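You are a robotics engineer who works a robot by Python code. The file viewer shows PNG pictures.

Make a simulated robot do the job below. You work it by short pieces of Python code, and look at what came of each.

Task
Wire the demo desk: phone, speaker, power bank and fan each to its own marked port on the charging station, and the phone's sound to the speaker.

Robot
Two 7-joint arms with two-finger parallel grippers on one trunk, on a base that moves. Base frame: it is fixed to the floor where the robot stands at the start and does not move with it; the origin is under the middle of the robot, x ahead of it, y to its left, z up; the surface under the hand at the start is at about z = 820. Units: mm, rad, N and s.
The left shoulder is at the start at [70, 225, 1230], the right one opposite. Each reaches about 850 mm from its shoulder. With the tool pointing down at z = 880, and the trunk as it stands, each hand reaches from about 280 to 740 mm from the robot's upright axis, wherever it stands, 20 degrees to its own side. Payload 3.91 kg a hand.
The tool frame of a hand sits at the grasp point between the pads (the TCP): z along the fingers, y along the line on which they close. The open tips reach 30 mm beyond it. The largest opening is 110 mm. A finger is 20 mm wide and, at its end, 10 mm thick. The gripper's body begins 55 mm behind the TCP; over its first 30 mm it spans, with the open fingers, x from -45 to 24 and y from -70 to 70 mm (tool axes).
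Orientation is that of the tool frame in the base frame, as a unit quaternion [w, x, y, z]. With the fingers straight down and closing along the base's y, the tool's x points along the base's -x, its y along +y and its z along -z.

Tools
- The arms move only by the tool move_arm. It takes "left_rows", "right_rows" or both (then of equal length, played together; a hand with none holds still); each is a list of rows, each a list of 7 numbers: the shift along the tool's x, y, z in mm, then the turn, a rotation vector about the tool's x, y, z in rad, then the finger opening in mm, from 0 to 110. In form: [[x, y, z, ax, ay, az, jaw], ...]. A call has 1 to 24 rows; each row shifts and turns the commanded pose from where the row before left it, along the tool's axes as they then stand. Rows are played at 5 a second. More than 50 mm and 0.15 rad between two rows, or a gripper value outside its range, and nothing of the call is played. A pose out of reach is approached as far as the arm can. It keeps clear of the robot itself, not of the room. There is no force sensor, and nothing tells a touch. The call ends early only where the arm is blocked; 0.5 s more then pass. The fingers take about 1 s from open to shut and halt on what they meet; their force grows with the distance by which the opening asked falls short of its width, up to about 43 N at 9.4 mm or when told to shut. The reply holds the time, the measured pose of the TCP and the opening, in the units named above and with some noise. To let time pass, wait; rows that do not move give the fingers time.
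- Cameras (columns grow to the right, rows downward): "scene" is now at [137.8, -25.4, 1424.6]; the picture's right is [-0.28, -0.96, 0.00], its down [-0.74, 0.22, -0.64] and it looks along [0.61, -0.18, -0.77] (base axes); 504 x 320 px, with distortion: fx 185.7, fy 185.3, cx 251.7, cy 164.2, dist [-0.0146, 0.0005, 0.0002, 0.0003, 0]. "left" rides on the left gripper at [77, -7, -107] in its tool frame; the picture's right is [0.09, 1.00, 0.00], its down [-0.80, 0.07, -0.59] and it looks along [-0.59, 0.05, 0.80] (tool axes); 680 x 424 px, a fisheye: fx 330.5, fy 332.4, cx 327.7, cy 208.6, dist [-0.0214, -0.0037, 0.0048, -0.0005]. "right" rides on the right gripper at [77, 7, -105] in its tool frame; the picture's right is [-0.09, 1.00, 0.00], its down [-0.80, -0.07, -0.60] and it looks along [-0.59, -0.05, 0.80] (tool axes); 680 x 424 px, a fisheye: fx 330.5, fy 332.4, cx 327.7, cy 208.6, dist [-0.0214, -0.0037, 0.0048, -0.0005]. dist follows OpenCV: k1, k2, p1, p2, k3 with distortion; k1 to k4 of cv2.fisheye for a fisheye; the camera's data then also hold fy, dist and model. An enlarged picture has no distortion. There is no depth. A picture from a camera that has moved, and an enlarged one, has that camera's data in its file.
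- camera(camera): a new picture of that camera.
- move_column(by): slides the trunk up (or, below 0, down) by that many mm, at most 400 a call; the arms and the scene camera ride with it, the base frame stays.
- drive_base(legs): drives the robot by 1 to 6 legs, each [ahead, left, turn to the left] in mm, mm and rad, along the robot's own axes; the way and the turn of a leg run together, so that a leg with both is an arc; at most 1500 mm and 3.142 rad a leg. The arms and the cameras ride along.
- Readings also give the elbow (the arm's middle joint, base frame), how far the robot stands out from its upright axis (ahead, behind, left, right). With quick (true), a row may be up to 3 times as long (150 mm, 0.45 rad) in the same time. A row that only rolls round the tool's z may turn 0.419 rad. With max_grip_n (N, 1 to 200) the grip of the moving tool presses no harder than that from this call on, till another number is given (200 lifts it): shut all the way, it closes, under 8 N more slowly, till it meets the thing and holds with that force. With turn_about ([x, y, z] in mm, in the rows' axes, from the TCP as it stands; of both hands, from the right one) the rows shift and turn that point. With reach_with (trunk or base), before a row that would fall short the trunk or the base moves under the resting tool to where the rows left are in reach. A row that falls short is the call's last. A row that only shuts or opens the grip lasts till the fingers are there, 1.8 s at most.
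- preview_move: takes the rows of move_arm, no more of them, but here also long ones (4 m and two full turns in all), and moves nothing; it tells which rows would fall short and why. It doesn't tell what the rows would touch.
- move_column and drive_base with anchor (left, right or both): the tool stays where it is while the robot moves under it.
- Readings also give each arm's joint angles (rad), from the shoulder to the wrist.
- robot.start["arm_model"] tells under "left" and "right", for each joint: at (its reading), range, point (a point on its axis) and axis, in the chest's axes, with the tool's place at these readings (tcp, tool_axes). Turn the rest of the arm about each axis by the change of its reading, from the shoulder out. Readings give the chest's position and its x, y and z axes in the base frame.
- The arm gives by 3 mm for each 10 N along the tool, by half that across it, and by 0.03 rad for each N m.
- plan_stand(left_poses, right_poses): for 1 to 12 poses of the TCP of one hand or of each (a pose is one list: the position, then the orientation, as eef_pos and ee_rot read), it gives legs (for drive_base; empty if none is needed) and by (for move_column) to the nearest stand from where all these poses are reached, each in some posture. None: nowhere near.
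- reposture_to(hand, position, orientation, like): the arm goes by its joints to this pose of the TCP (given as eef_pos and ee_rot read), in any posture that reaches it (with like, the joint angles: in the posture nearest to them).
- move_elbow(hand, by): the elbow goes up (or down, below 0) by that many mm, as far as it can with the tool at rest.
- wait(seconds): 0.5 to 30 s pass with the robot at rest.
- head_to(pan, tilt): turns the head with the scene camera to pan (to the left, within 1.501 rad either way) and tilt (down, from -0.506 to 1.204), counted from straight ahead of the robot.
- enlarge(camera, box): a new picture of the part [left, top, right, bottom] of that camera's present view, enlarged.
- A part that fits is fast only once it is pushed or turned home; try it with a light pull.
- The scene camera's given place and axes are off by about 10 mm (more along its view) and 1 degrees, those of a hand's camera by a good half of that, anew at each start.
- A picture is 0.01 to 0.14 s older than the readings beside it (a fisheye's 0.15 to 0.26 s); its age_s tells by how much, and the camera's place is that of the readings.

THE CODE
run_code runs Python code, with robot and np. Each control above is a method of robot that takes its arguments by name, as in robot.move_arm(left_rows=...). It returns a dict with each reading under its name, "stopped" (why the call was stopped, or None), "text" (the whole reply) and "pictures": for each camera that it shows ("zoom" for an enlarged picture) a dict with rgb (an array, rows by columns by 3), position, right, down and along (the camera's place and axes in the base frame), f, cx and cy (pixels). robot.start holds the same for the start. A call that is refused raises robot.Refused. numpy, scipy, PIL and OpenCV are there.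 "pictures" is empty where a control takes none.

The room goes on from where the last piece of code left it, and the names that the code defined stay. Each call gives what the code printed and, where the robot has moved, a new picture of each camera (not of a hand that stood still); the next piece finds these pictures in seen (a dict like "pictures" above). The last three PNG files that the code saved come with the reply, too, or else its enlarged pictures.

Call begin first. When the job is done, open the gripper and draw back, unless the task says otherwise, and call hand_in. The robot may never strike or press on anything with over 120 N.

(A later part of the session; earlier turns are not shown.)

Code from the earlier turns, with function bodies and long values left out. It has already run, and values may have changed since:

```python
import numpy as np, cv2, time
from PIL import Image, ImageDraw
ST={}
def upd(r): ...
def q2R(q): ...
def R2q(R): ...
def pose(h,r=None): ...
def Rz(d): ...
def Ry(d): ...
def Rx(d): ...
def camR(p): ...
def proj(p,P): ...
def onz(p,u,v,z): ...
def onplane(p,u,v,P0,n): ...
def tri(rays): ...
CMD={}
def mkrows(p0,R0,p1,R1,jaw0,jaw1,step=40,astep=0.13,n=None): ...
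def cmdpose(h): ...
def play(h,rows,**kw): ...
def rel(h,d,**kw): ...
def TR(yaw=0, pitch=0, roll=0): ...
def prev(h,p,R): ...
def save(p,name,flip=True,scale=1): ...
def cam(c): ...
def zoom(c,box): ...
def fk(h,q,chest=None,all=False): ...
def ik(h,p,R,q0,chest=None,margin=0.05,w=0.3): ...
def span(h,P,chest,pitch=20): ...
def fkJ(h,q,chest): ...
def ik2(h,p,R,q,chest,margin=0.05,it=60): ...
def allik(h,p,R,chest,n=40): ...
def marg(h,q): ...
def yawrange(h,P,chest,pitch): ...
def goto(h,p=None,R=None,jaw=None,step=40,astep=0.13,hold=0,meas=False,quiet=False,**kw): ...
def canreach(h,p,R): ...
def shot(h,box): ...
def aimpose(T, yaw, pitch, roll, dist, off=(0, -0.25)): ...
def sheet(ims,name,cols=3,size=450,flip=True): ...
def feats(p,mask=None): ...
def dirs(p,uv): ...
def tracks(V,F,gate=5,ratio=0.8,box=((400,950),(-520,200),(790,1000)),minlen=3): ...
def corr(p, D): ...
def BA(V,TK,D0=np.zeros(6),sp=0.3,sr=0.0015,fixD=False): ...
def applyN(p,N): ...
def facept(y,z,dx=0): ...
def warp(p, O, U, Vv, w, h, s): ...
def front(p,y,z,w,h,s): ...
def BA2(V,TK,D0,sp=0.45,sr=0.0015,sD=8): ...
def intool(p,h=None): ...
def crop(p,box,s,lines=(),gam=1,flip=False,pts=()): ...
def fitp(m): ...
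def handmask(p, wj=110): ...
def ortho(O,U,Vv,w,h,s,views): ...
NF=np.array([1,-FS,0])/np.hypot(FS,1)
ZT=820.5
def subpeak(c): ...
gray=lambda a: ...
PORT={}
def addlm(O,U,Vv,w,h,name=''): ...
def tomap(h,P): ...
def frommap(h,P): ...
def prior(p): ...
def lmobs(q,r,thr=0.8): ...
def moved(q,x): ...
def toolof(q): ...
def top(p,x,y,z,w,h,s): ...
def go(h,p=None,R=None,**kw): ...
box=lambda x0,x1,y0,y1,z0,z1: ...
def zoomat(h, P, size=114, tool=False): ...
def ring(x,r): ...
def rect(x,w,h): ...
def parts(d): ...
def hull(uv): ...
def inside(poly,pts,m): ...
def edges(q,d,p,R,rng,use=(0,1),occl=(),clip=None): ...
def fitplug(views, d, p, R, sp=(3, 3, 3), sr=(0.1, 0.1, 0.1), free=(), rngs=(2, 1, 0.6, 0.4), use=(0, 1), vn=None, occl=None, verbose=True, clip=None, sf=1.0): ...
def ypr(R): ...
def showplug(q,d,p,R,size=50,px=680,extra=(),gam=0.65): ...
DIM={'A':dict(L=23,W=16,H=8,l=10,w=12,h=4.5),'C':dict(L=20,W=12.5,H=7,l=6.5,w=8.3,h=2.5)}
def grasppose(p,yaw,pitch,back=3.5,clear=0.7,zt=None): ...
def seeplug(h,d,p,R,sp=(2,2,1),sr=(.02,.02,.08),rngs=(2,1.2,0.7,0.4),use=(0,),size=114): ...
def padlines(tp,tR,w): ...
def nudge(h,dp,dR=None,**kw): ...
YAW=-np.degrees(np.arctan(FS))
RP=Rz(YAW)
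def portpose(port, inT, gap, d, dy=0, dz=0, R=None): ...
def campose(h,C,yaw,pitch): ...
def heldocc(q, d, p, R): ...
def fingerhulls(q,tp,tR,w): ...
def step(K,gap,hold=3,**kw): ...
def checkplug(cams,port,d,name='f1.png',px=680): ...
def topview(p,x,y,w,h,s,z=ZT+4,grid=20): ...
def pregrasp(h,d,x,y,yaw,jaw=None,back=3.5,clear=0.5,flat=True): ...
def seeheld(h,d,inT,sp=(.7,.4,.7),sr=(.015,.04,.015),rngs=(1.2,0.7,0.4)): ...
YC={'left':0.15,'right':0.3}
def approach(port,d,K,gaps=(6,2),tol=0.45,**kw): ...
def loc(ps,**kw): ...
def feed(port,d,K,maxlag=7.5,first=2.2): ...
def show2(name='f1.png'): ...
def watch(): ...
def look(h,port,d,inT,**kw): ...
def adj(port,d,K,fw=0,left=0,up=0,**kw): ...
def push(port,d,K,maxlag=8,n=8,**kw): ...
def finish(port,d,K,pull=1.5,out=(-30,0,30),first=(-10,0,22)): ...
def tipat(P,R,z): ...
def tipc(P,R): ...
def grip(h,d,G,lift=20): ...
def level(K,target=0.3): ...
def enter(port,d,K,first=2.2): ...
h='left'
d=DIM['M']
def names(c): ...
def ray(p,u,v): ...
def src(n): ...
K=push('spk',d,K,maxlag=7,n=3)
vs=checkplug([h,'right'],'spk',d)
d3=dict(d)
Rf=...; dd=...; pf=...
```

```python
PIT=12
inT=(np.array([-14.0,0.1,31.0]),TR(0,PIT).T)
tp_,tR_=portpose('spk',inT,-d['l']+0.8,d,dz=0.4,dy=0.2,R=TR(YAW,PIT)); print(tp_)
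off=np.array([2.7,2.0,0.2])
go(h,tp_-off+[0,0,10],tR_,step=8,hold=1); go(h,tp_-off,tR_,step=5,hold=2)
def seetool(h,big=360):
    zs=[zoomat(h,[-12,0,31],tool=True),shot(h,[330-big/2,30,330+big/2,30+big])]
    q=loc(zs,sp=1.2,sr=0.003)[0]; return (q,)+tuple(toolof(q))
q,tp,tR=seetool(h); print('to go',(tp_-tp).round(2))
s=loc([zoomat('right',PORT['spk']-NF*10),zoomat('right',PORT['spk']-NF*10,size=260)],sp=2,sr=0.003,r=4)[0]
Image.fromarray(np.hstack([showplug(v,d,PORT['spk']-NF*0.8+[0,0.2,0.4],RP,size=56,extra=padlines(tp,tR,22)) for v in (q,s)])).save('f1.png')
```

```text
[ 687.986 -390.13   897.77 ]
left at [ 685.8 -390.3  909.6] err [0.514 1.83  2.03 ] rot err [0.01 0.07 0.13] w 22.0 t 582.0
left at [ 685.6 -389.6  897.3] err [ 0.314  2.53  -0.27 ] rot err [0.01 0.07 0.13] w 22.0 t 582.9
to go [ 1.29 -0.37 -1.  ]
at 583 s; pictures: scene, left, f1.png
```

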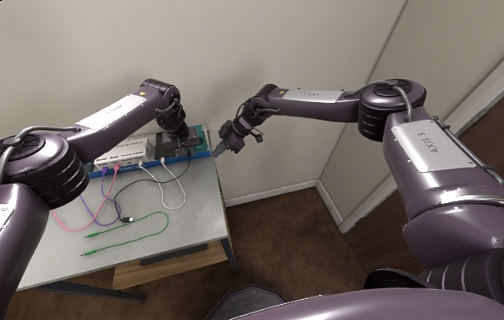

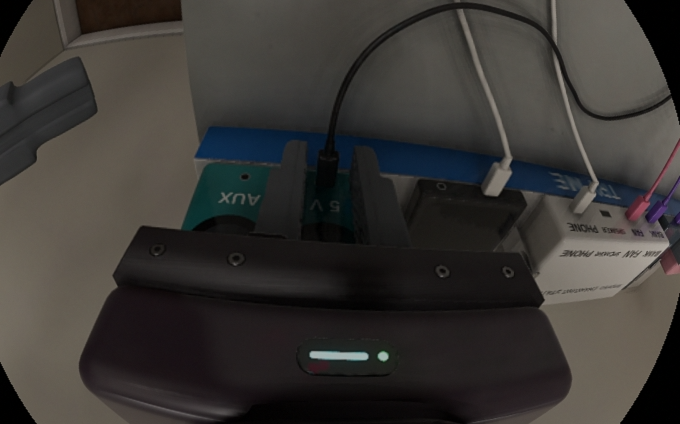

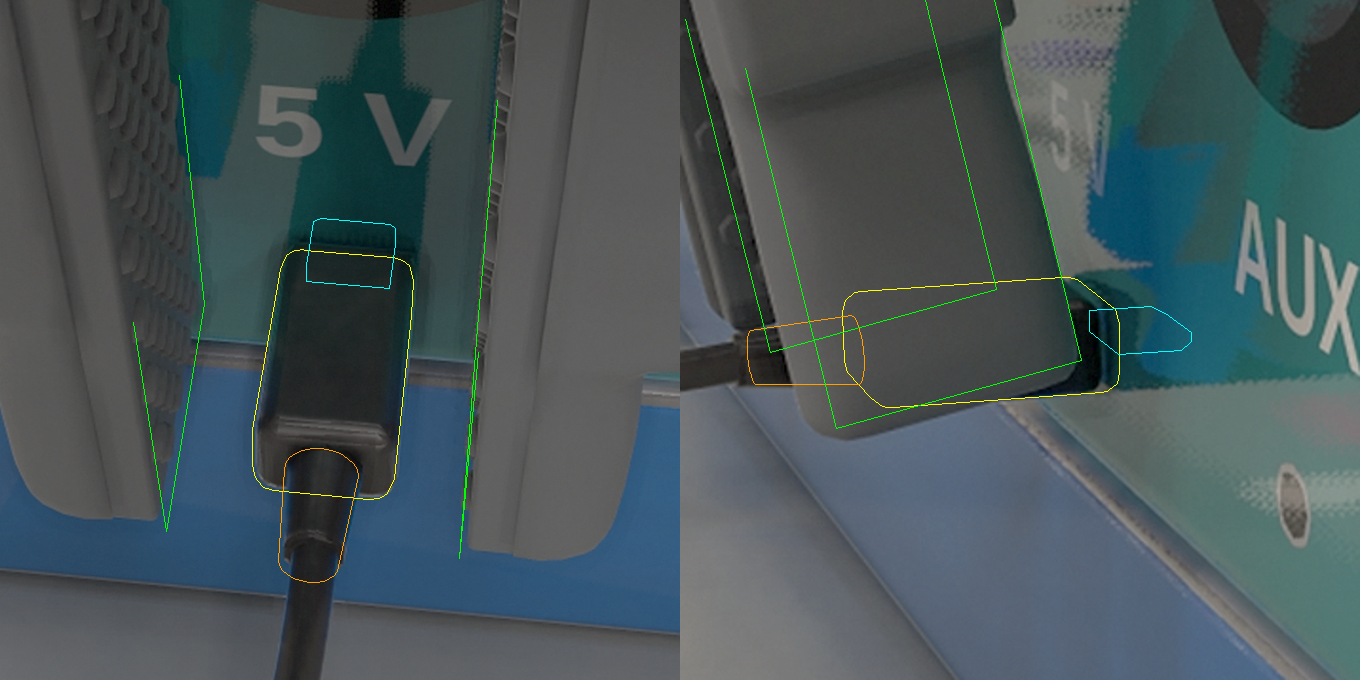

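```python
nudge(h,[0.8,-0.3,-1],step=2,hold=1)
go(h,jaw=0,hold=2)
q,tp,tR=seetool(h)
inT=(tR.T@(PORT['spk']-NF*0.7+[0,0.2,0.4]-tp),tR.T@RP); print(inT[0])
K=look(h,'spk',d,inT,clip=0.3); K['lag']=0; K['comp']=0
for i in range(3):
    K=adj('spk',d,K,fw=2.2,up=0.35)
    print('arm err',(pose(h)[0]-cmdpose(h)[0]).round(1))
    if K['lag']>5.5: break
```

```text
left at [ 685.2 -390.   897.6] err [-0.886  2.43   1.03 ] rot err [0.01 0.07 0.13] w 22.0 t 583.5
left at [ 687.7 -390.7  896.9] err [1.614 1.73  0.33 ] rot err [0.01 0.18 0.13] w 9.6 t 584.6
[-14.32    0.201  30.678]
tip-port (in,left,up) [5.89 0.11 0.64] plug ypr [-0.1  1.1  0.2] in tool [-14.73   0.09  30.62] [-0.2  1.3  0.3] tcp-read [0.2 0.5 0.5]
left at [ 687.7 -390.6  896.9] err [-0.585  1.879 -0.02 ] rot err [-0.21  0.07 -0.01] w 9.6 t 585.5
tip-port (in,left,up) [ 6.3  -0.12  0.75] plug ypr [-0.5  2.  -0. ] in tool [-15.18  -0.08  30.72] [-0.5  2.2  0.3] tcp-read [0.2 0.5 0.6]
  lag 1.8
arm err [-0.6  1.9 -0. ]
left at [ 687.9 -390.6  897.1] err [-2.585  1.928 -0.17 ] rot err [ 0.05  0.41 -0.21] w 9.6 t 586.4
tip-port (in,left,up) [ 6.12 -0.27  0.62] plug ypr [-0.7  0.8  0.1] in tool [-14.97  -0.19  30.68] [-0.6  1.4  0.4] tcp-read [0.2 0.5 0.5]
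  lag 4.18
arm err [-2.6  1.9 -0.2]
left at [ 688.1 -390.6  897.2] err [-4.584  1.977 -0.42 ] rot err [ 0.04  0.75 -0.1 ] w 9.6 t 587.3
tip-port (in,left,up) [ 6.05 -0.28  0.59] plug ypr [-0.6  0.4  0.2] in tool [-14.89  -0.19  30.7 ] [-0.6  1.3  0.4] tcp-read [0.1 0.5 0.5]
  lag 6.44
arm err [-4.6  2.  -0.4]
at 587 s; pictures: scene, left, f1.png
```

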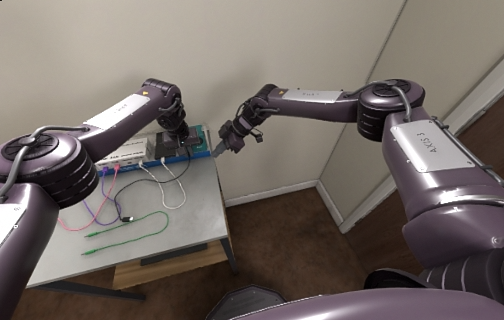

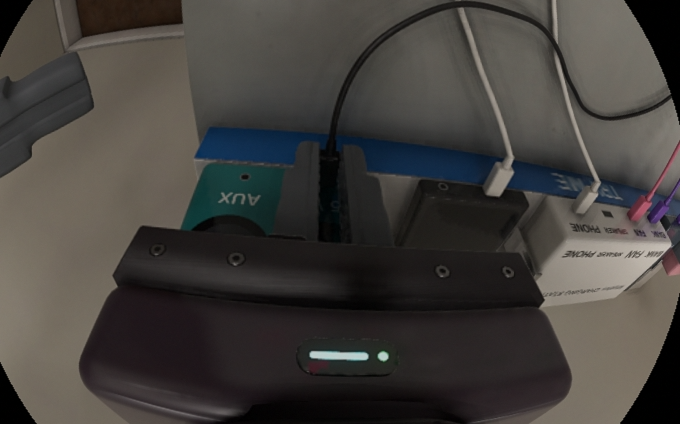

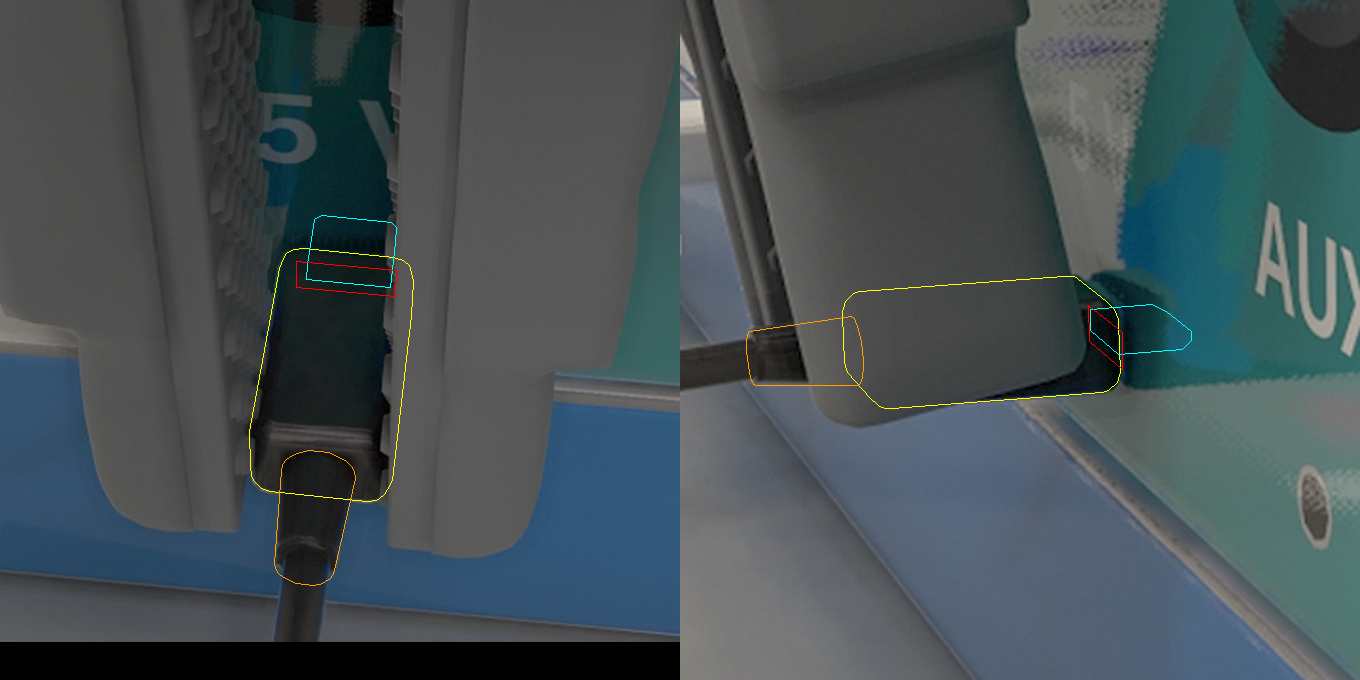

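```python
K=adj('spk',d,K,fw=1.8,up=0.35); print('arm err',(pose(h)[0]-cmdpose(h)[0]).round(1))
K['comp']=1.4
vs=finish('spk',d,K)
z=zoomat('right',PORT['spk']-NF*8,size=57)
Image.fromarray((255*(z['rgb'][::-1,::-1]/255.)**0.5).astype(np.uint8)).save('f2.png')
```

```text
left at [ 687.1 -389.4  897.7] err [-7.384  3.217 -0.27 ] rot err [ 0.04  1.21 -0.1 ] w 9.6 t 588.2
tip-port (in,left,up) [ 6.11 -0.26  0.47] plug ypr [-0.5 -0.6  0.5] in tool [-14.85  -0.15  30.65] [-0.5  0.7  0.6] tcp-read [ 1.5 -0.8  0.2]
  lag 8.18
arm err [-7.4  3.2 -0.3]
left at [ 684.8 -389.1  897. ] err [-0.003  3.301  0.43 ] rot err [-0.32 -0.4  -0.14] w 9.6 t 590.0
tip-port (in,left,up) [ 6.11 -0.36  0.87] plug ypr [-0.8  1.8  0.5] in tool [-14.97  -0.24  30.56] [-0.7  1.4  1. ] tcp-read [ 2.9 -0.9  0.3]
came out by 0.0
left at [ 645.6 -389.7  949.6] err [-1.203  2.746  1.03 ] rot err [-0.2  -0.17 -0.12] w 21.9 t 594.8
spk body front to face (in,left,up) [-0.08  0.34  0.23] ypr [0.1 0.9 1.6]
at 595 s; pictures: scene, left, f1.png, f2.png
```

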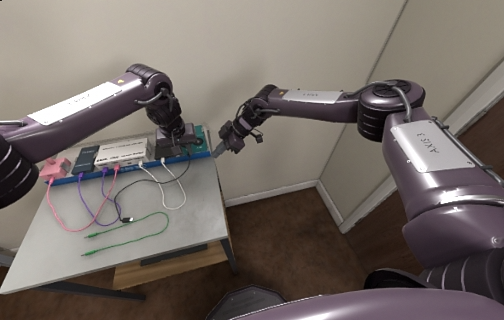

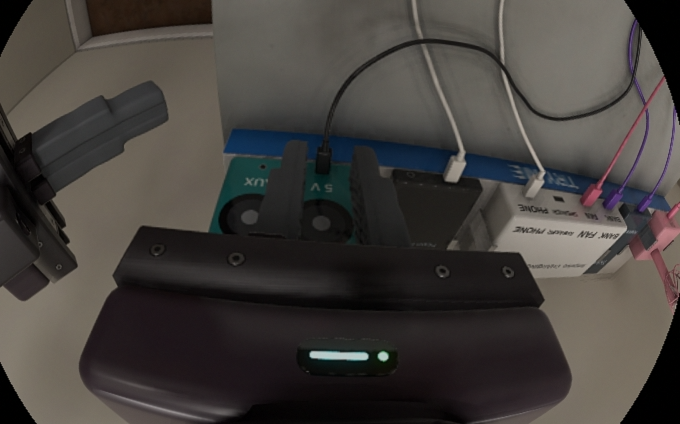

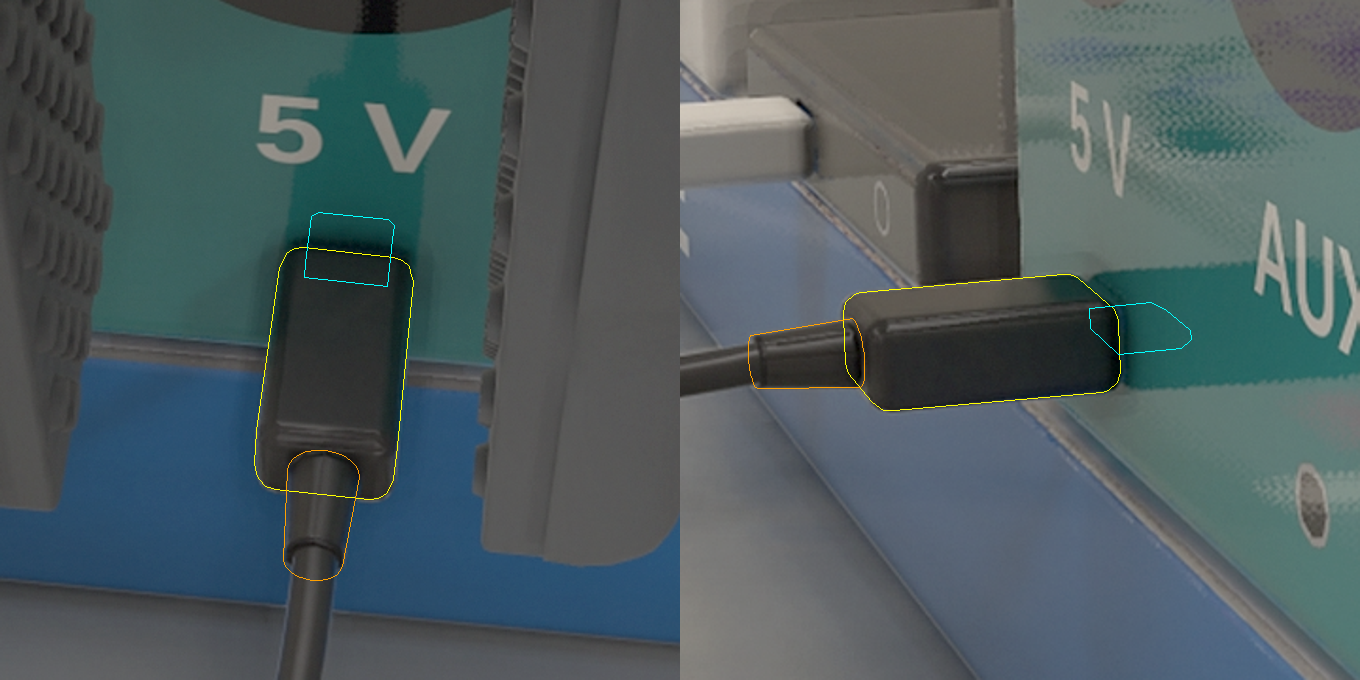

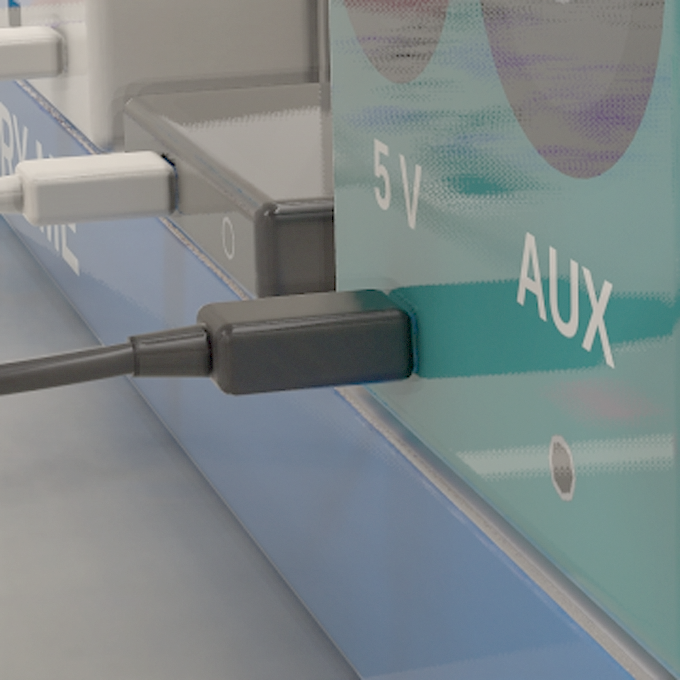

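```python
go('left',[570,-330,1010],TR(0,0),hold=0); go('right',[560,-530,1010],TR(90,45),hold=1)
r=robot.drive_base(legs=[[0,172,0]]); upd(r); CMD.clear(); print(r['robot x, y, heading'])
go('left',[530,-160,1000],TR(0,0),jaw=40,hold=2)
p=prior(cam('left'))
Image.fromarray(topview(p,560,-160,480,320,2.8)).save('f1.png')
```

```text
left at [ 570.2 -326.7 1009.8] err [ 0.2  3.3 -0.2] rot err [ 0.   -0.11 -0.23] w 21.9 t 596.0
right at [ 559.5 -530.7 1011.9] err [-0.5 -0.7  1.9] rot err [ 0.05 -0.12 -0.14] w 0.1 t 597.3
[14.4, -294.8, 0.0]
left at [ 530.9 -162.2 1000.8] err [ 0.9 -2.2  0.8] rot err [0. 0. 0.] w 39.5 t 600.3
at 600 s; pictures: scene, right, left, f1.png
```

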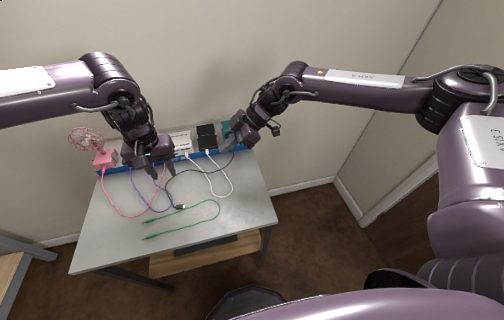

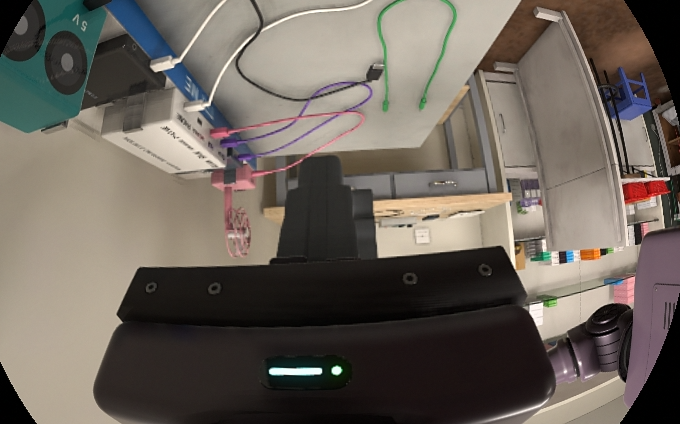

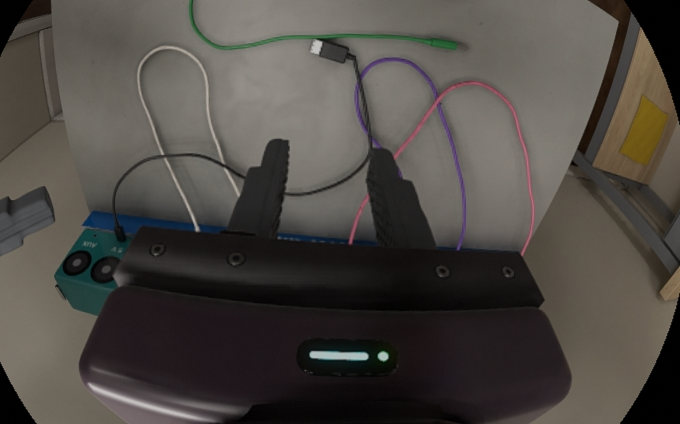

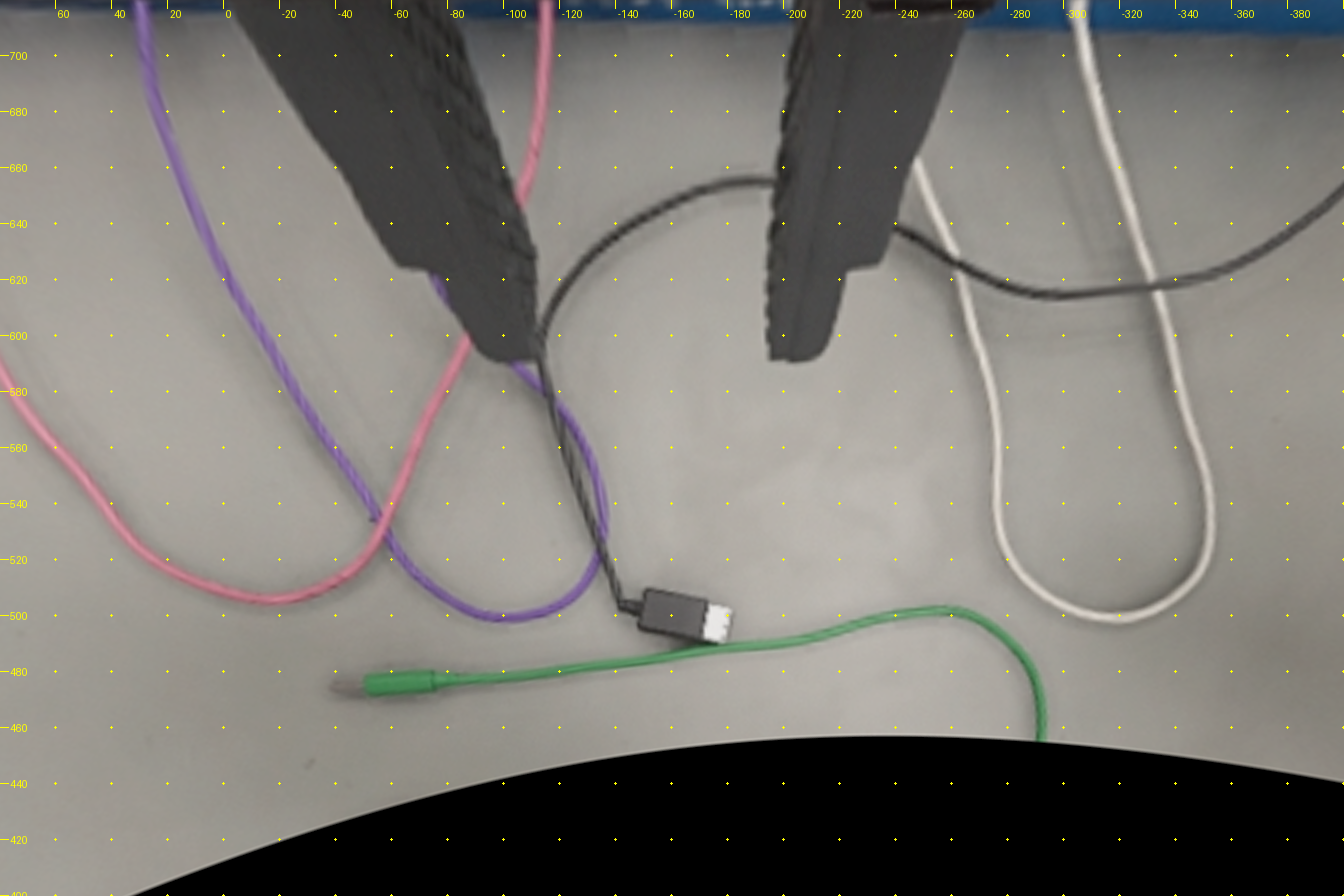

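```python
go('left',[520,-30,1040],TR(-90,45),jaw=0,hold=0)
go('right',[500,-400,1010],TR(90,10),jaw=30,hold=0)
r=robot.drive_base(legs=[[0,240,0]]); upd(r); CMD.clear(); print(r['robot x, y, heading'])
h='right'; PIT=10
go(h,[476,-70,915],TR(90,PIT),jaw=30,hold=2)
DIM['J']={'round':True,'L':26,'W':8.5,'H':8.5,'r':0.3,'l':13,'w':3.5,'h':3.5,'c':0.7,'cl':1.5,'rl':8.4,'r0':2.8,'r1':2.1}
d=DIM['J']
q,pp,RR,tp,tR=seeplug(h,d,[476,-50,824.7],Rz(93),sr=(1e-3,.03,.08),rngs=(2.5,1.5,0.8,0.4),use=(0,2))
Image.fromarray(showplug(q,d,pp,RR,size=64,px=900)).save('f1.png')
```

```text
left at [ 522.4  -28.5 1040.6] err [2.4 1.5 0.6] rot err [ 0.1  -0.16 -0.37] w 0.0 t 603.6
right at [ 502.4 -402.1 1009.6] err [ 2.4 -2.1 -0.4] rot err [-0.18 -0.07 -0.09] w 30.1 t 605.2
[9.5, -45.9, 0.014]
right at [473.6 -70.7 915.7] err [-2.4 -0.7  0.7] rot err [-0.26  0.01 -0.08] w 30.1 t 609.2
fit [474.84 -49.25 822.18] ypr [93.7  0.3 -0. ] moved [ 0.81  1.12 -2.52] sd [0.41 0.07 0.6 ] [0.1 1.4 0.2] n [123] {}
at 609 s; pictures: scene, right, left, f1.png
```

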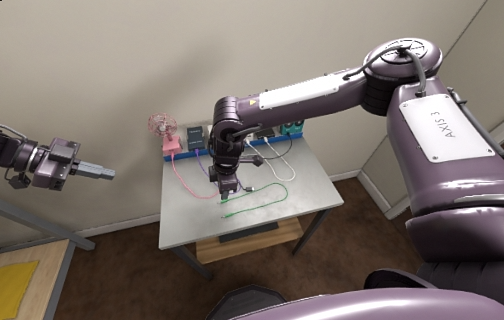

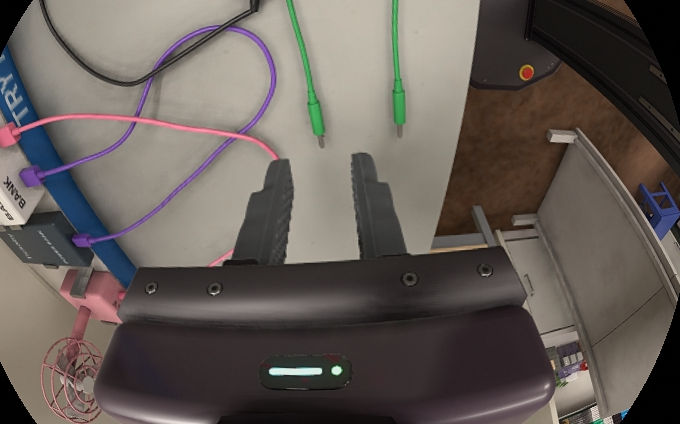

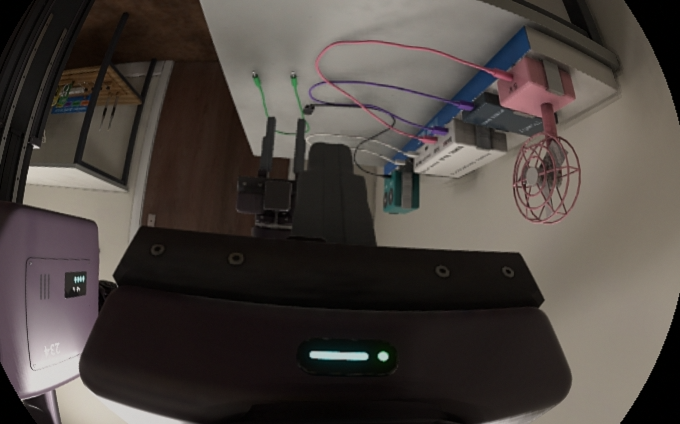

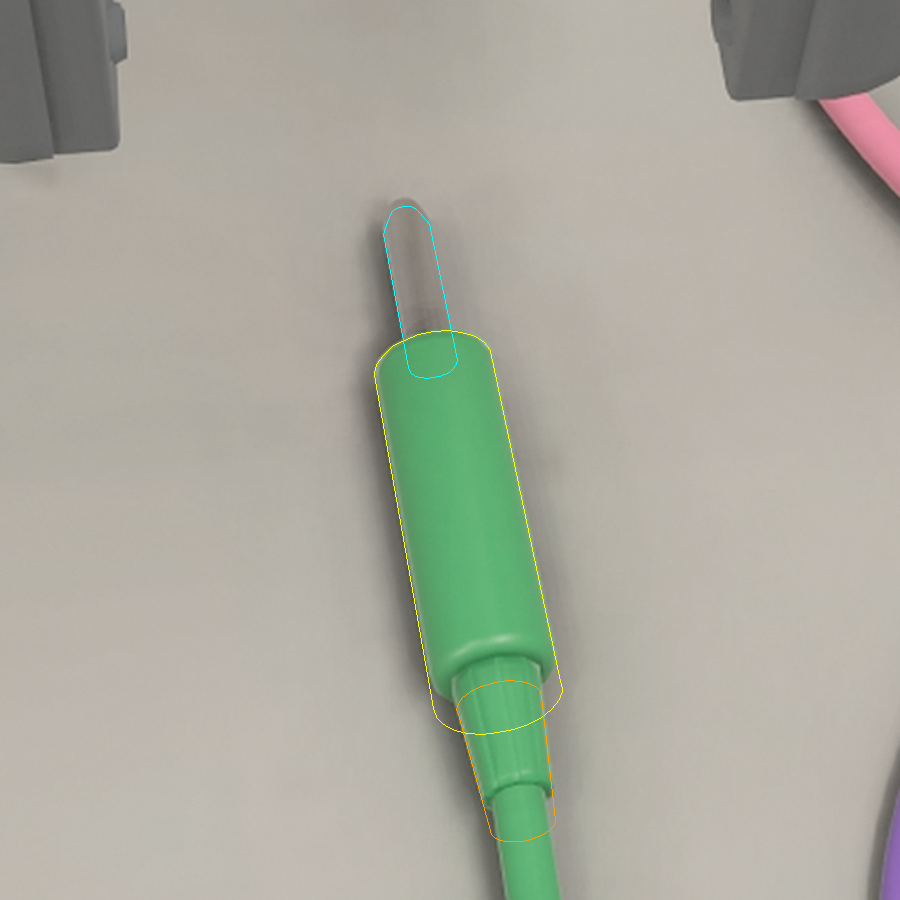

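```python
d.update(L=24,W=8.2,H=8.2,l=14,r=0.6)
def fitJ(q,p0,R0,free=('L','W','l','rl')):
    dd,pf,Rf,N=fitplug([q],d,[p0[0],p0[1],ZT+4.1],R0,sp=(2,2,.3),sr=(1e-3,.01,.05),free=free,rngs=(1.5,1,0.6,0.4),use=(0,1,2)); return dd,pf,Rf
dd,pf,Rf=fitJ(q,[474.8,-50.5],Rz(93.7))
im1=showplug(q,dd,pf,Rf,size=60)
go(h,[478,-85,885],TR(135,0),hold=2)
q2=prior(zoomat(h,pf-Rf[:,0]*8))
dd2,pf2,Rf2=fitJ(q2,pf,Rf)
Image.fromarray(np.hstack([im1,showplug(q2,dd2,pf2,Rf2,size=60)])).save('f1.png')
```

```text
fit [474.67 -50.71 824.62] ypr [93.7 -0.1  0. ] moved [-0.2   0.15  0.02] sd [0.21 0.04 0.3 ] [0.1 0.6 0.1] n [163] {'L': np.float64(23.99), 'W': np.float64(8.31), 'l': np.float64(13.43), 'rl': np.float64(9.2)} 
right at [476.5 -87.  885.9] err [-1.5 -2.   0.9] rot err [-0.19  0.45  0.18] w 30.1 t 611.1
fit [474.24 -51.14 824.62] ypr [93.5 -0.1  0. ] moved [-0.4   0.45  0.02] sd [0.25 0.09 0.3 ] [0.1 0.6 0.2] n [105] {'L': np.float64(24.88), 'W': np.float64(8.24), 'l': np.float64(13.85), 'rl': np.float64(8.5)}
at 611 s; pictures: scene, right, f1.png
```

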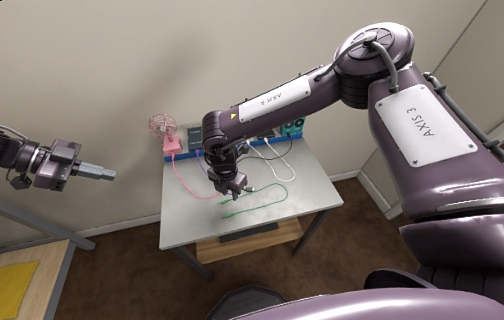

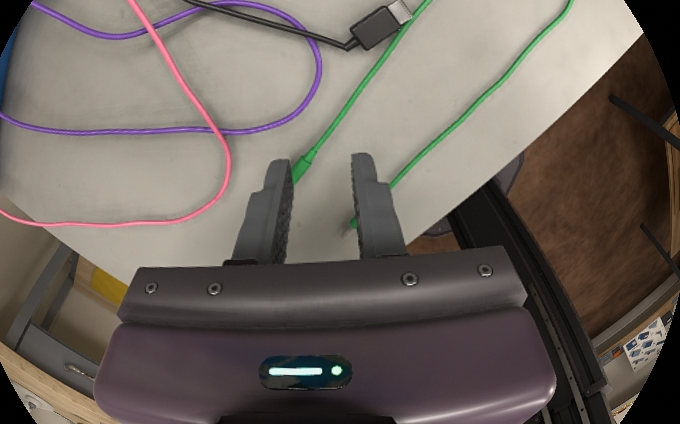

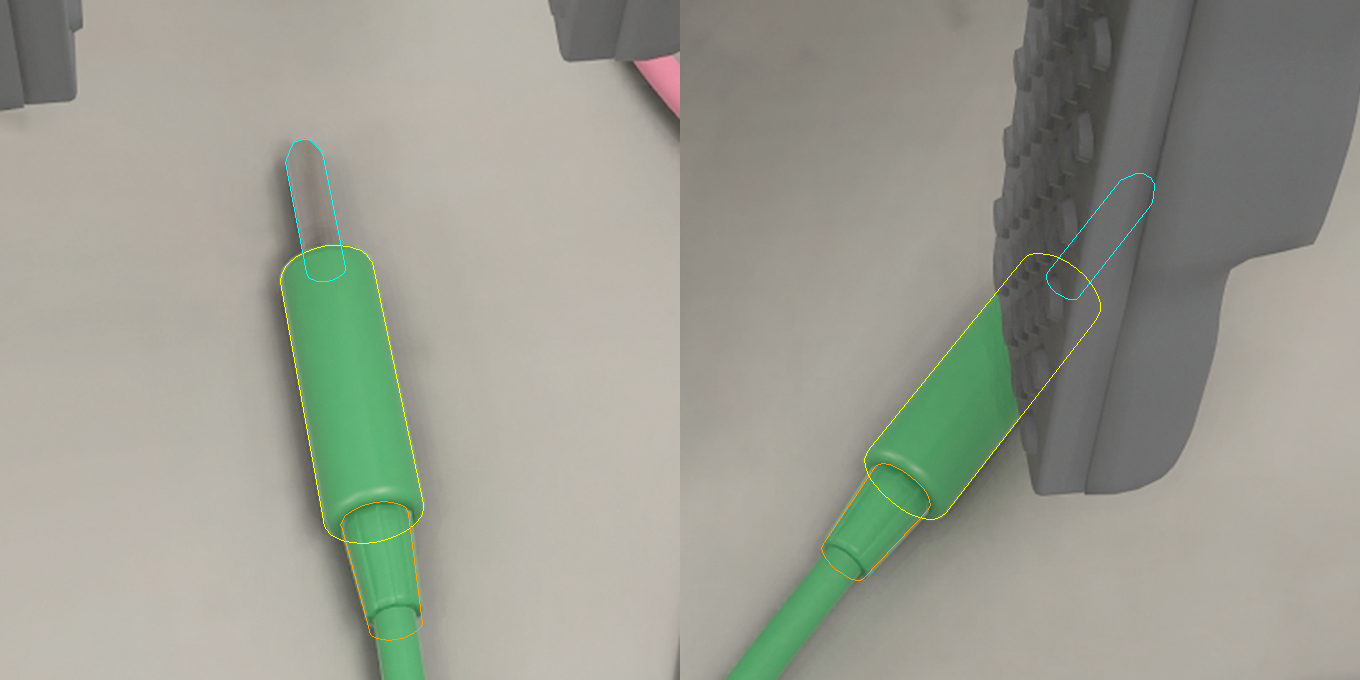

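```python
d.update(L=24,W=8.2,H=8.2,l=13.6,r=0.9,rl=8.4)
PIT=7
go(h,[476,-70,900],TR(93.6,PIT),hold=2)
G=pregrasp(h,d,474.6,-50.7,93.6,jaw=22,back=3.5,clear=0,flat=True)
```

```text
right at [475.7 -71.  898.8] err [-0.3 -1.  -1.2] rot err [ 0.13  0.12 -0.1 ] w 30.1 t 612.8
fit [474.75 -50.7  826.35] ypr [93.7  0.1 -0. ] moved [-0.01 -0.15  1.25] sd [0.35 0.04 0.49] [0.1 0.8 0.1] n [126] {} 
right at [475.9 -69.4 865.8] err [ 0.054 -1.657 -1.447] rot err [ 0.05  0.19 -0.19] w 22.0 t 613.7
fit [474.07 -54.08 827.67] ypr [93.4 -1.  -0. ] moved [-3.33  0.89  1.32] sd [0.39 0.05 0.45] [0.1 0.7 0.1] n [110] {} 
right at [476.9 -69.4 856. ] err [ 0.268 -1.935 -2.573] rot err [ 0.03  0.42 -0.1 ] w 22.0 t 614.6
fit [475.77 -54.82 827.38] ypr [93.3 -1.9 -0. ] moved [-0.84 -1.65 -0.3 ] sd [0.39 0.05 0.42] [0.1 0.7 0.1] n [106] {} 
to go [ 0.34 -1.52 -3.24] [-0.  -0.3 -0.2]
at 615 s; pictures: scene, right, f1.png
```

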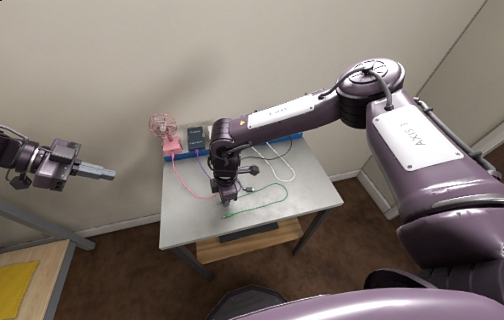

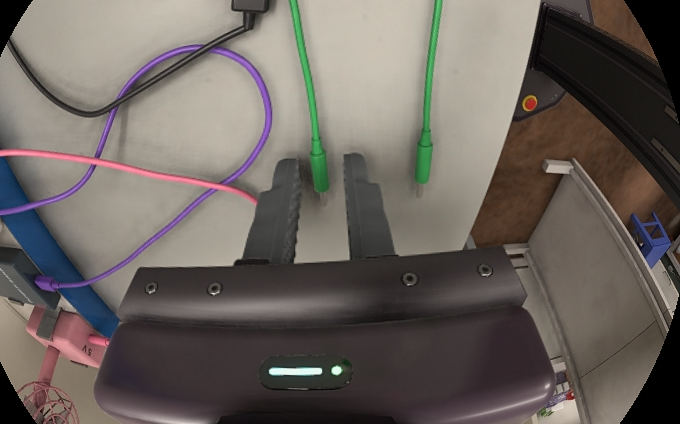

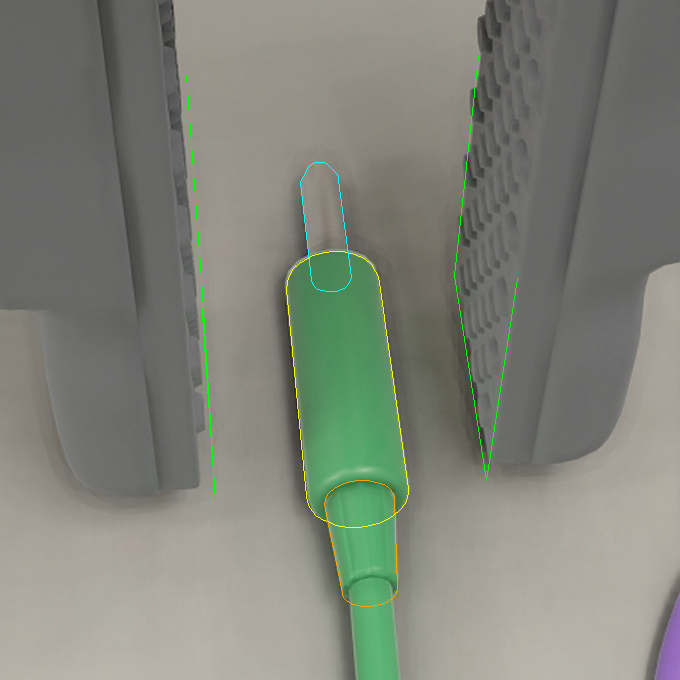

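```python
q=prior(zoomat(h,G['p']-G['R'][:,0]*8)); tp,tR=toolof(q)
dd,pf,Rf,N=fitplug([q],d,[475.7,-52.3,ZT+4.2],Rz(93.4),sp=(2,2,.2),sr=(1e-3,.005,.05),free=('L','W','l'),rngs=(1.5,1,0.6,0.4),use=(0,1,2),occl=[fingerhulls(q,tp,tR,ST[h+'_width'])])
gp,gR=grasppose(pf,ypr(Rf)[0],PIT,3.5,0,ZT); print(gp,gp-tp)
nudge(h,gp-tp,step=3,hold=2)
q=prior(zoomat(h,G['p']-G['R'][:,0]*8)); tp,tR=toolof(q)
dd,pf,Rf,N=fitplug([q],d,pf,Rz(93.4),sp=(2,2,.2),sr=(1e-3,.005,.05),free=('L','W','l'),rngs=(1.5,1,0.6,0.4),use=(0,1,2),occl=[fingerhulls(q,tp,tR,ST[h+'_width'])])
gp,gR=grasppose(pf,ypr(Rf)[0],PIT,3.5,0,ZT); print(gp,gp-tp)
Image.fromarray(showplug(q,dd,pf,Rf,size=60,extra=padlines(tp,tR,22))).save('f1.png')
```

```text
fit [475.76 -52.43 824.7 ] ypr [93.6  0.  -0. ] moved [-0.13 -0.05 -0.  ] sd [0.18 0.02 0.2 ] [0.1 0.3 0.1] n [145] {'L': np.float64(23.99), 'W': np.float64(8.41), 'l': np.float64(13.43)} 
[476.842 -69.477 851.495] [ 0.422  0.879 -6.022]
right at [475.2 -67.3 851. ] err [-1.854 -0.715 -1.551] rot err [ 0.03  0.42 -0.1 ] w 22.0 t 615.7
fit [474.02 -49.98 824.73] ypr [93.6 -0.  -0. ] moved [2.55 1.59 0.03] sd [0.18 0.02 0.2 ] [0.1 0.3 0.1] n [139] {'L': np.float64(23.94), 'W': np.float64(8.36), 'l': np.float64(13.37)} 
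[475.084 -67.032 851.495] [ 0.017 -0.974  0.38 ]
at 616 s; pictures: scene, right, f1.png
```

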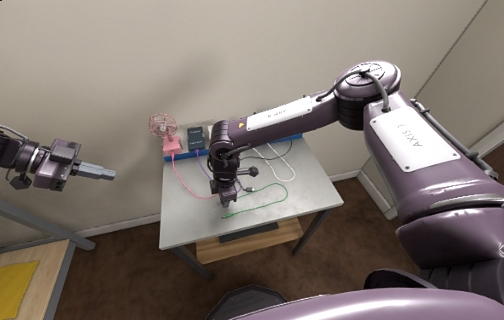

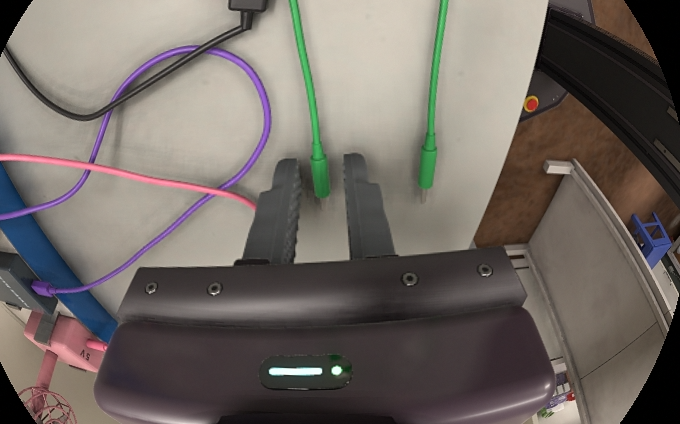

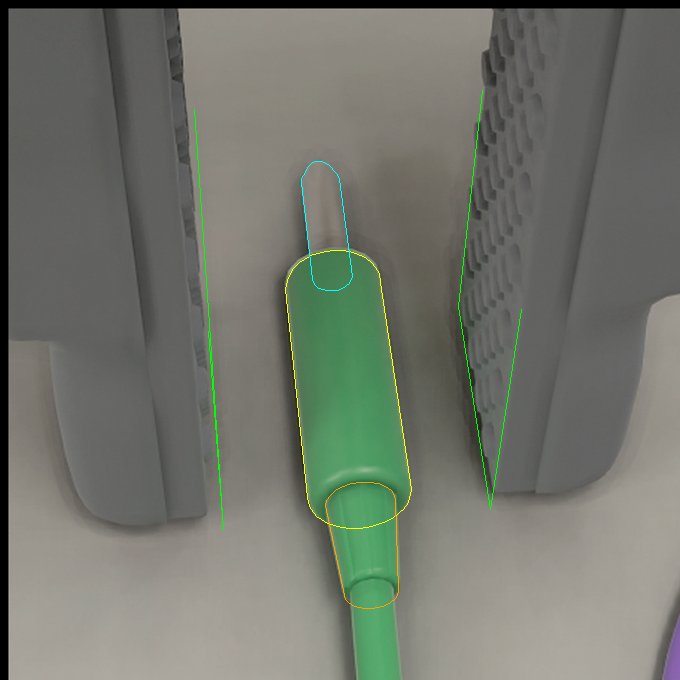

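```python
d.update(L=24,W=8.4,H=8.4,l=13.5)
nudge(h,[0,-0.8,-0.8],hold=2)
q,pp,RR,tp,tR=seeplug(h,d,pf,Rf,sr=(1e-3,.01,.05),use=(0,2))
p=tR.T@(pp-tp); p[1]=YC[h]; print('in tool',p)
go(h,jaw=0,hold=2); rel(h,[0,0,25],step=10,hold=1)
q2,inT=seeheld(h,d,(p,TR(0,PIT).T),sr=(1e-3,.04,.015))
Image.fromarray(np.hstack([showplug(q,d,pp,RR,size=60),showplug(q2,d,*inT,size=60)])).save('f1.png')
```

```text
right at [476.1 -67.4 850.9] err [-0.954 -0.015 -0.851] rot err [ 0.12  0.34 -0.02] w 22.1 t 616.4
fit [475.31 -50.62 825.43] ypr [93.6  0.1 -0. ] moved [-0.72 -1.24  0.7 ] sd [0.32 0.04 0.35] [0.1 0.5 0.1] n [115] {} 
in tool [-13.838   0.5    27.397]
right at [474.2 -69.  850.5] err [-2.854 -1.615 -1.251] rot err [-0.2   0.16  0.05] w 6.9 t 617.6
right at [474.  -68.8 875. ] err [-3.054 -1.415 -1.751] rot err [-0.12  0.09  0.04] w 6.9 t 619.2
held [-13.99   0.49  27.16] ypr rel [-0.2 -0.5 -0. ]
at 619 s; pictures: scene, right, f1.png
```

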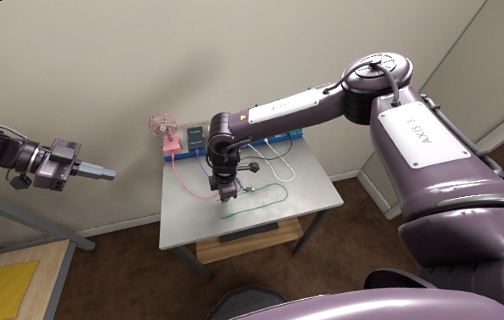

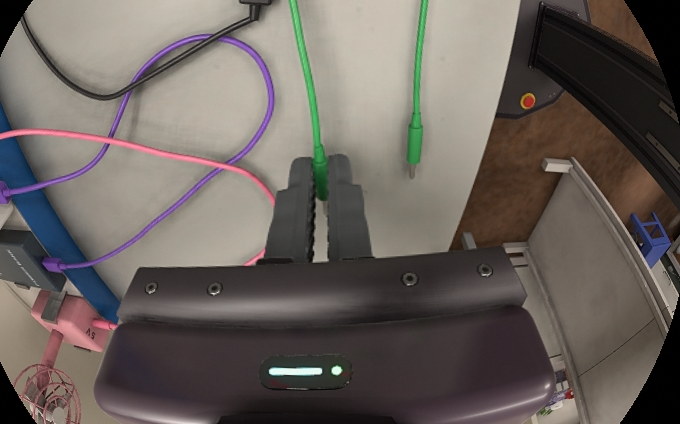

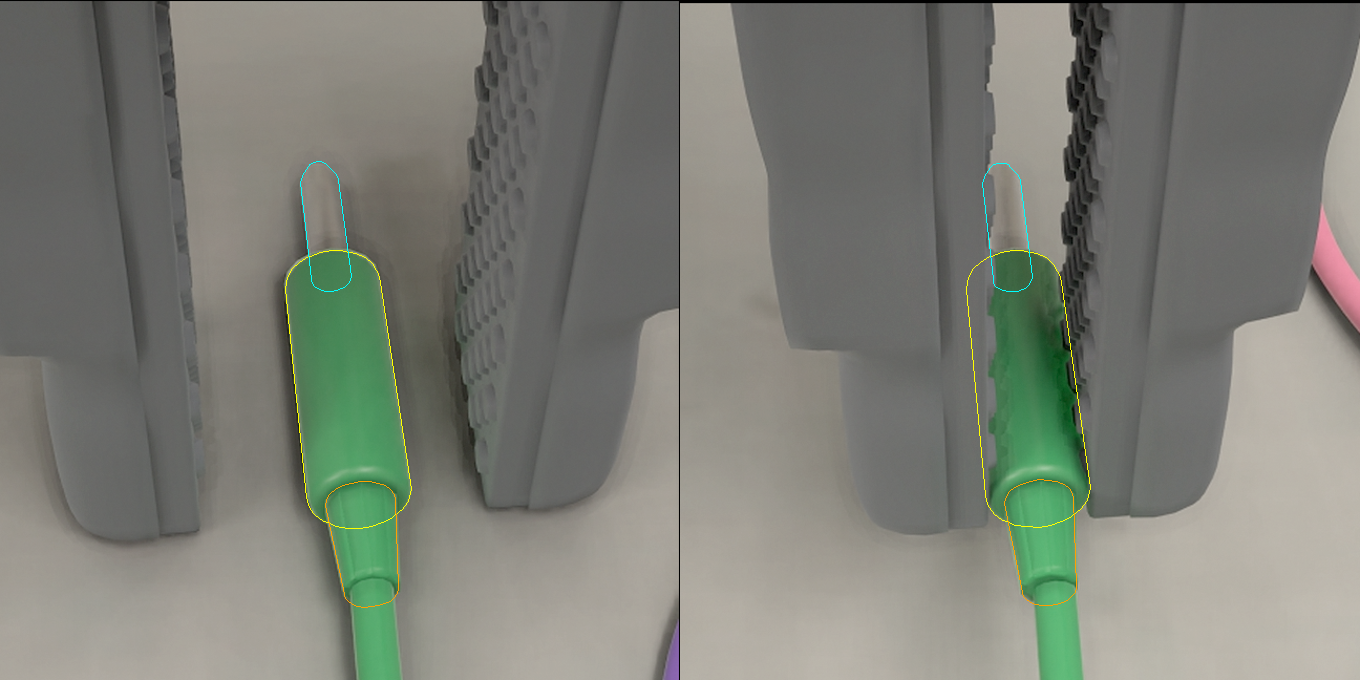

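```python
go(h,[480,-90,950],TR(80,PIT),step=20)
go(h,[560,-220,960],TR(30,PIT),step=20,hold=1)
z=zoom('scene',[150,110,360,260]); save(z,'f1.png',flip=False,scale=2)
```

```text
right at [481.5 -89.7 948.8] err [ 1.5  0.3 -1.2] rot err [-0.08  0.05 -0.08] w 6.9 t 620.5
right at [ 560.4 -222.4  958.2] err [ 0.4 -2.4 -1.8] rot err [-0.27  0.16  0.18] w 6.9 t 622.7
at 623 s; pictures: scene, right, f1.png
```

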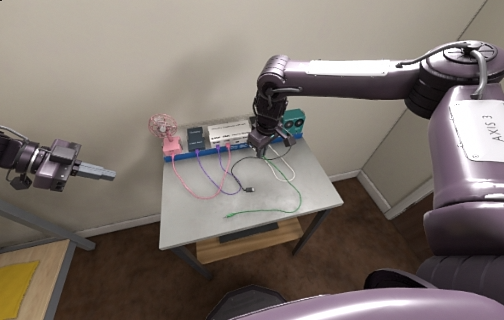

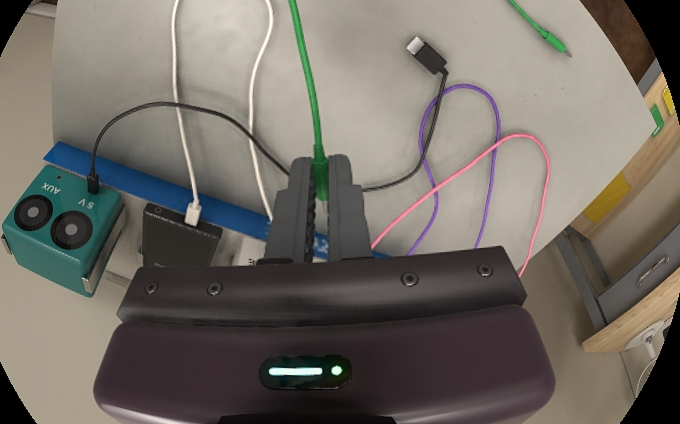

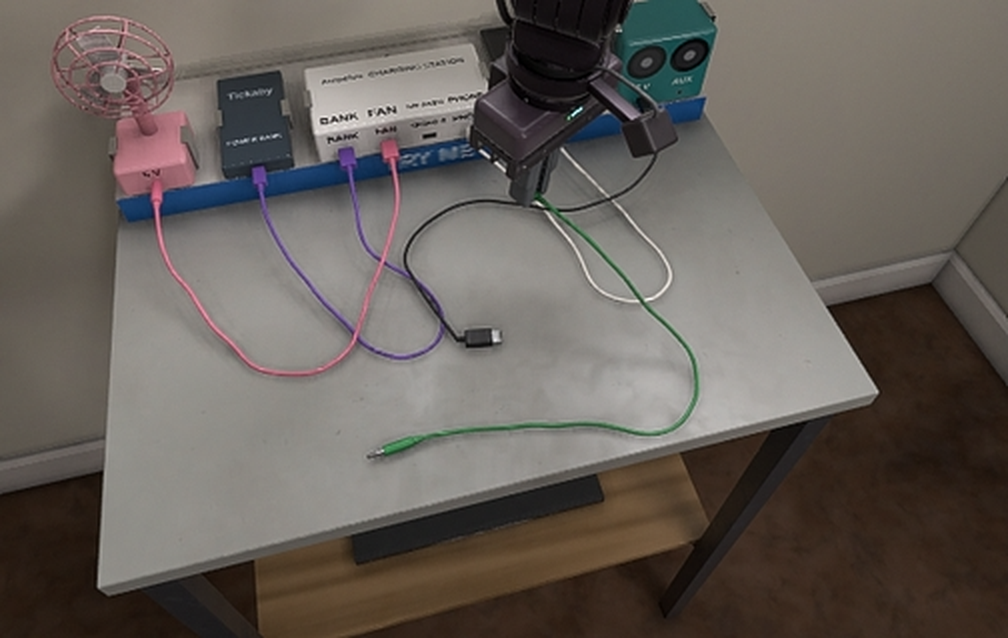

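```python
go(h,[605,-330,940],TR(8,PIT),step=20,hold=0)
r=robot.drive_base(legs=[[0,-300,-0.014]],anchor='right'); upd(r); CMD.clear(); print(r['robot x, y, heading'],r['stopped'],pose('right')[0],pose('left')[0])
tp_,tR_=portpose('aux',inT,30,d,R=TR(YAW,PIT)); print(tp_)
go(h,tp_+[-15,0,15],tR_,step=15)
p_,R_=campose('left',[614,PORT['aux'][1]+258,947],-90,45); print(p_)
go('left',p_+[-20,60,60],R_,hold=0); go('left',p_,R_,hold=1)
tp_,tR_=portpose('aux',inT,13,d,R=TR(YAW,PIT))
go(h,tp_,tR_,step=10,hold=2)
K=look(h,'aux',d,inT)
```

```text
right at [ 604.3 -332.   936.7] err [-0.7 -2.  -3.3] rot err [ 0.19 -0.23  0.4 ] w 6.9 t 625.3
[14.4, -342.3, 0.005] None [ 606.6 -325.   936.3] [ 522.4  -81.4 1040.7]
[ 647.253 -433.591  895.35 ]
right at [ 632.5 -436.1  910.7] err [ 0.247 -2.509  0.35 ] rot err [-0.04  0.12  0.01] w 6.9 t 634.5
[ 624.11  -315.865  919.908]
left at [ 608.5 -257.2  979.9] err [ 4.39  -1.335 -0.008] rot err [-0.15 -0.22  0.09] w 0.0 t 636.8
left at [ 628.  -318.3  919.8] err [ 3.89  -2.435 -0.108] rot err [-0.15 -0.22  0.09] w 0.0 t 638.7
right at [ 663.5 -435.3  896.1] err [-0.748 -1.329  0.75 ] rot err [0.08 0.12 0.02] w 6.9 t 640.8
tip-port (in,left,up) [-13.1   -0.39  -2.64] plug ypr [ 0.  -1.5 -0. ] in tool [-15.1    0.46  28.44] [-0.  -1.5  0. ] tcp-read [-0.6  1.  -2. ]
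at 641 s; pictures: scene, right, left, f1.png
```

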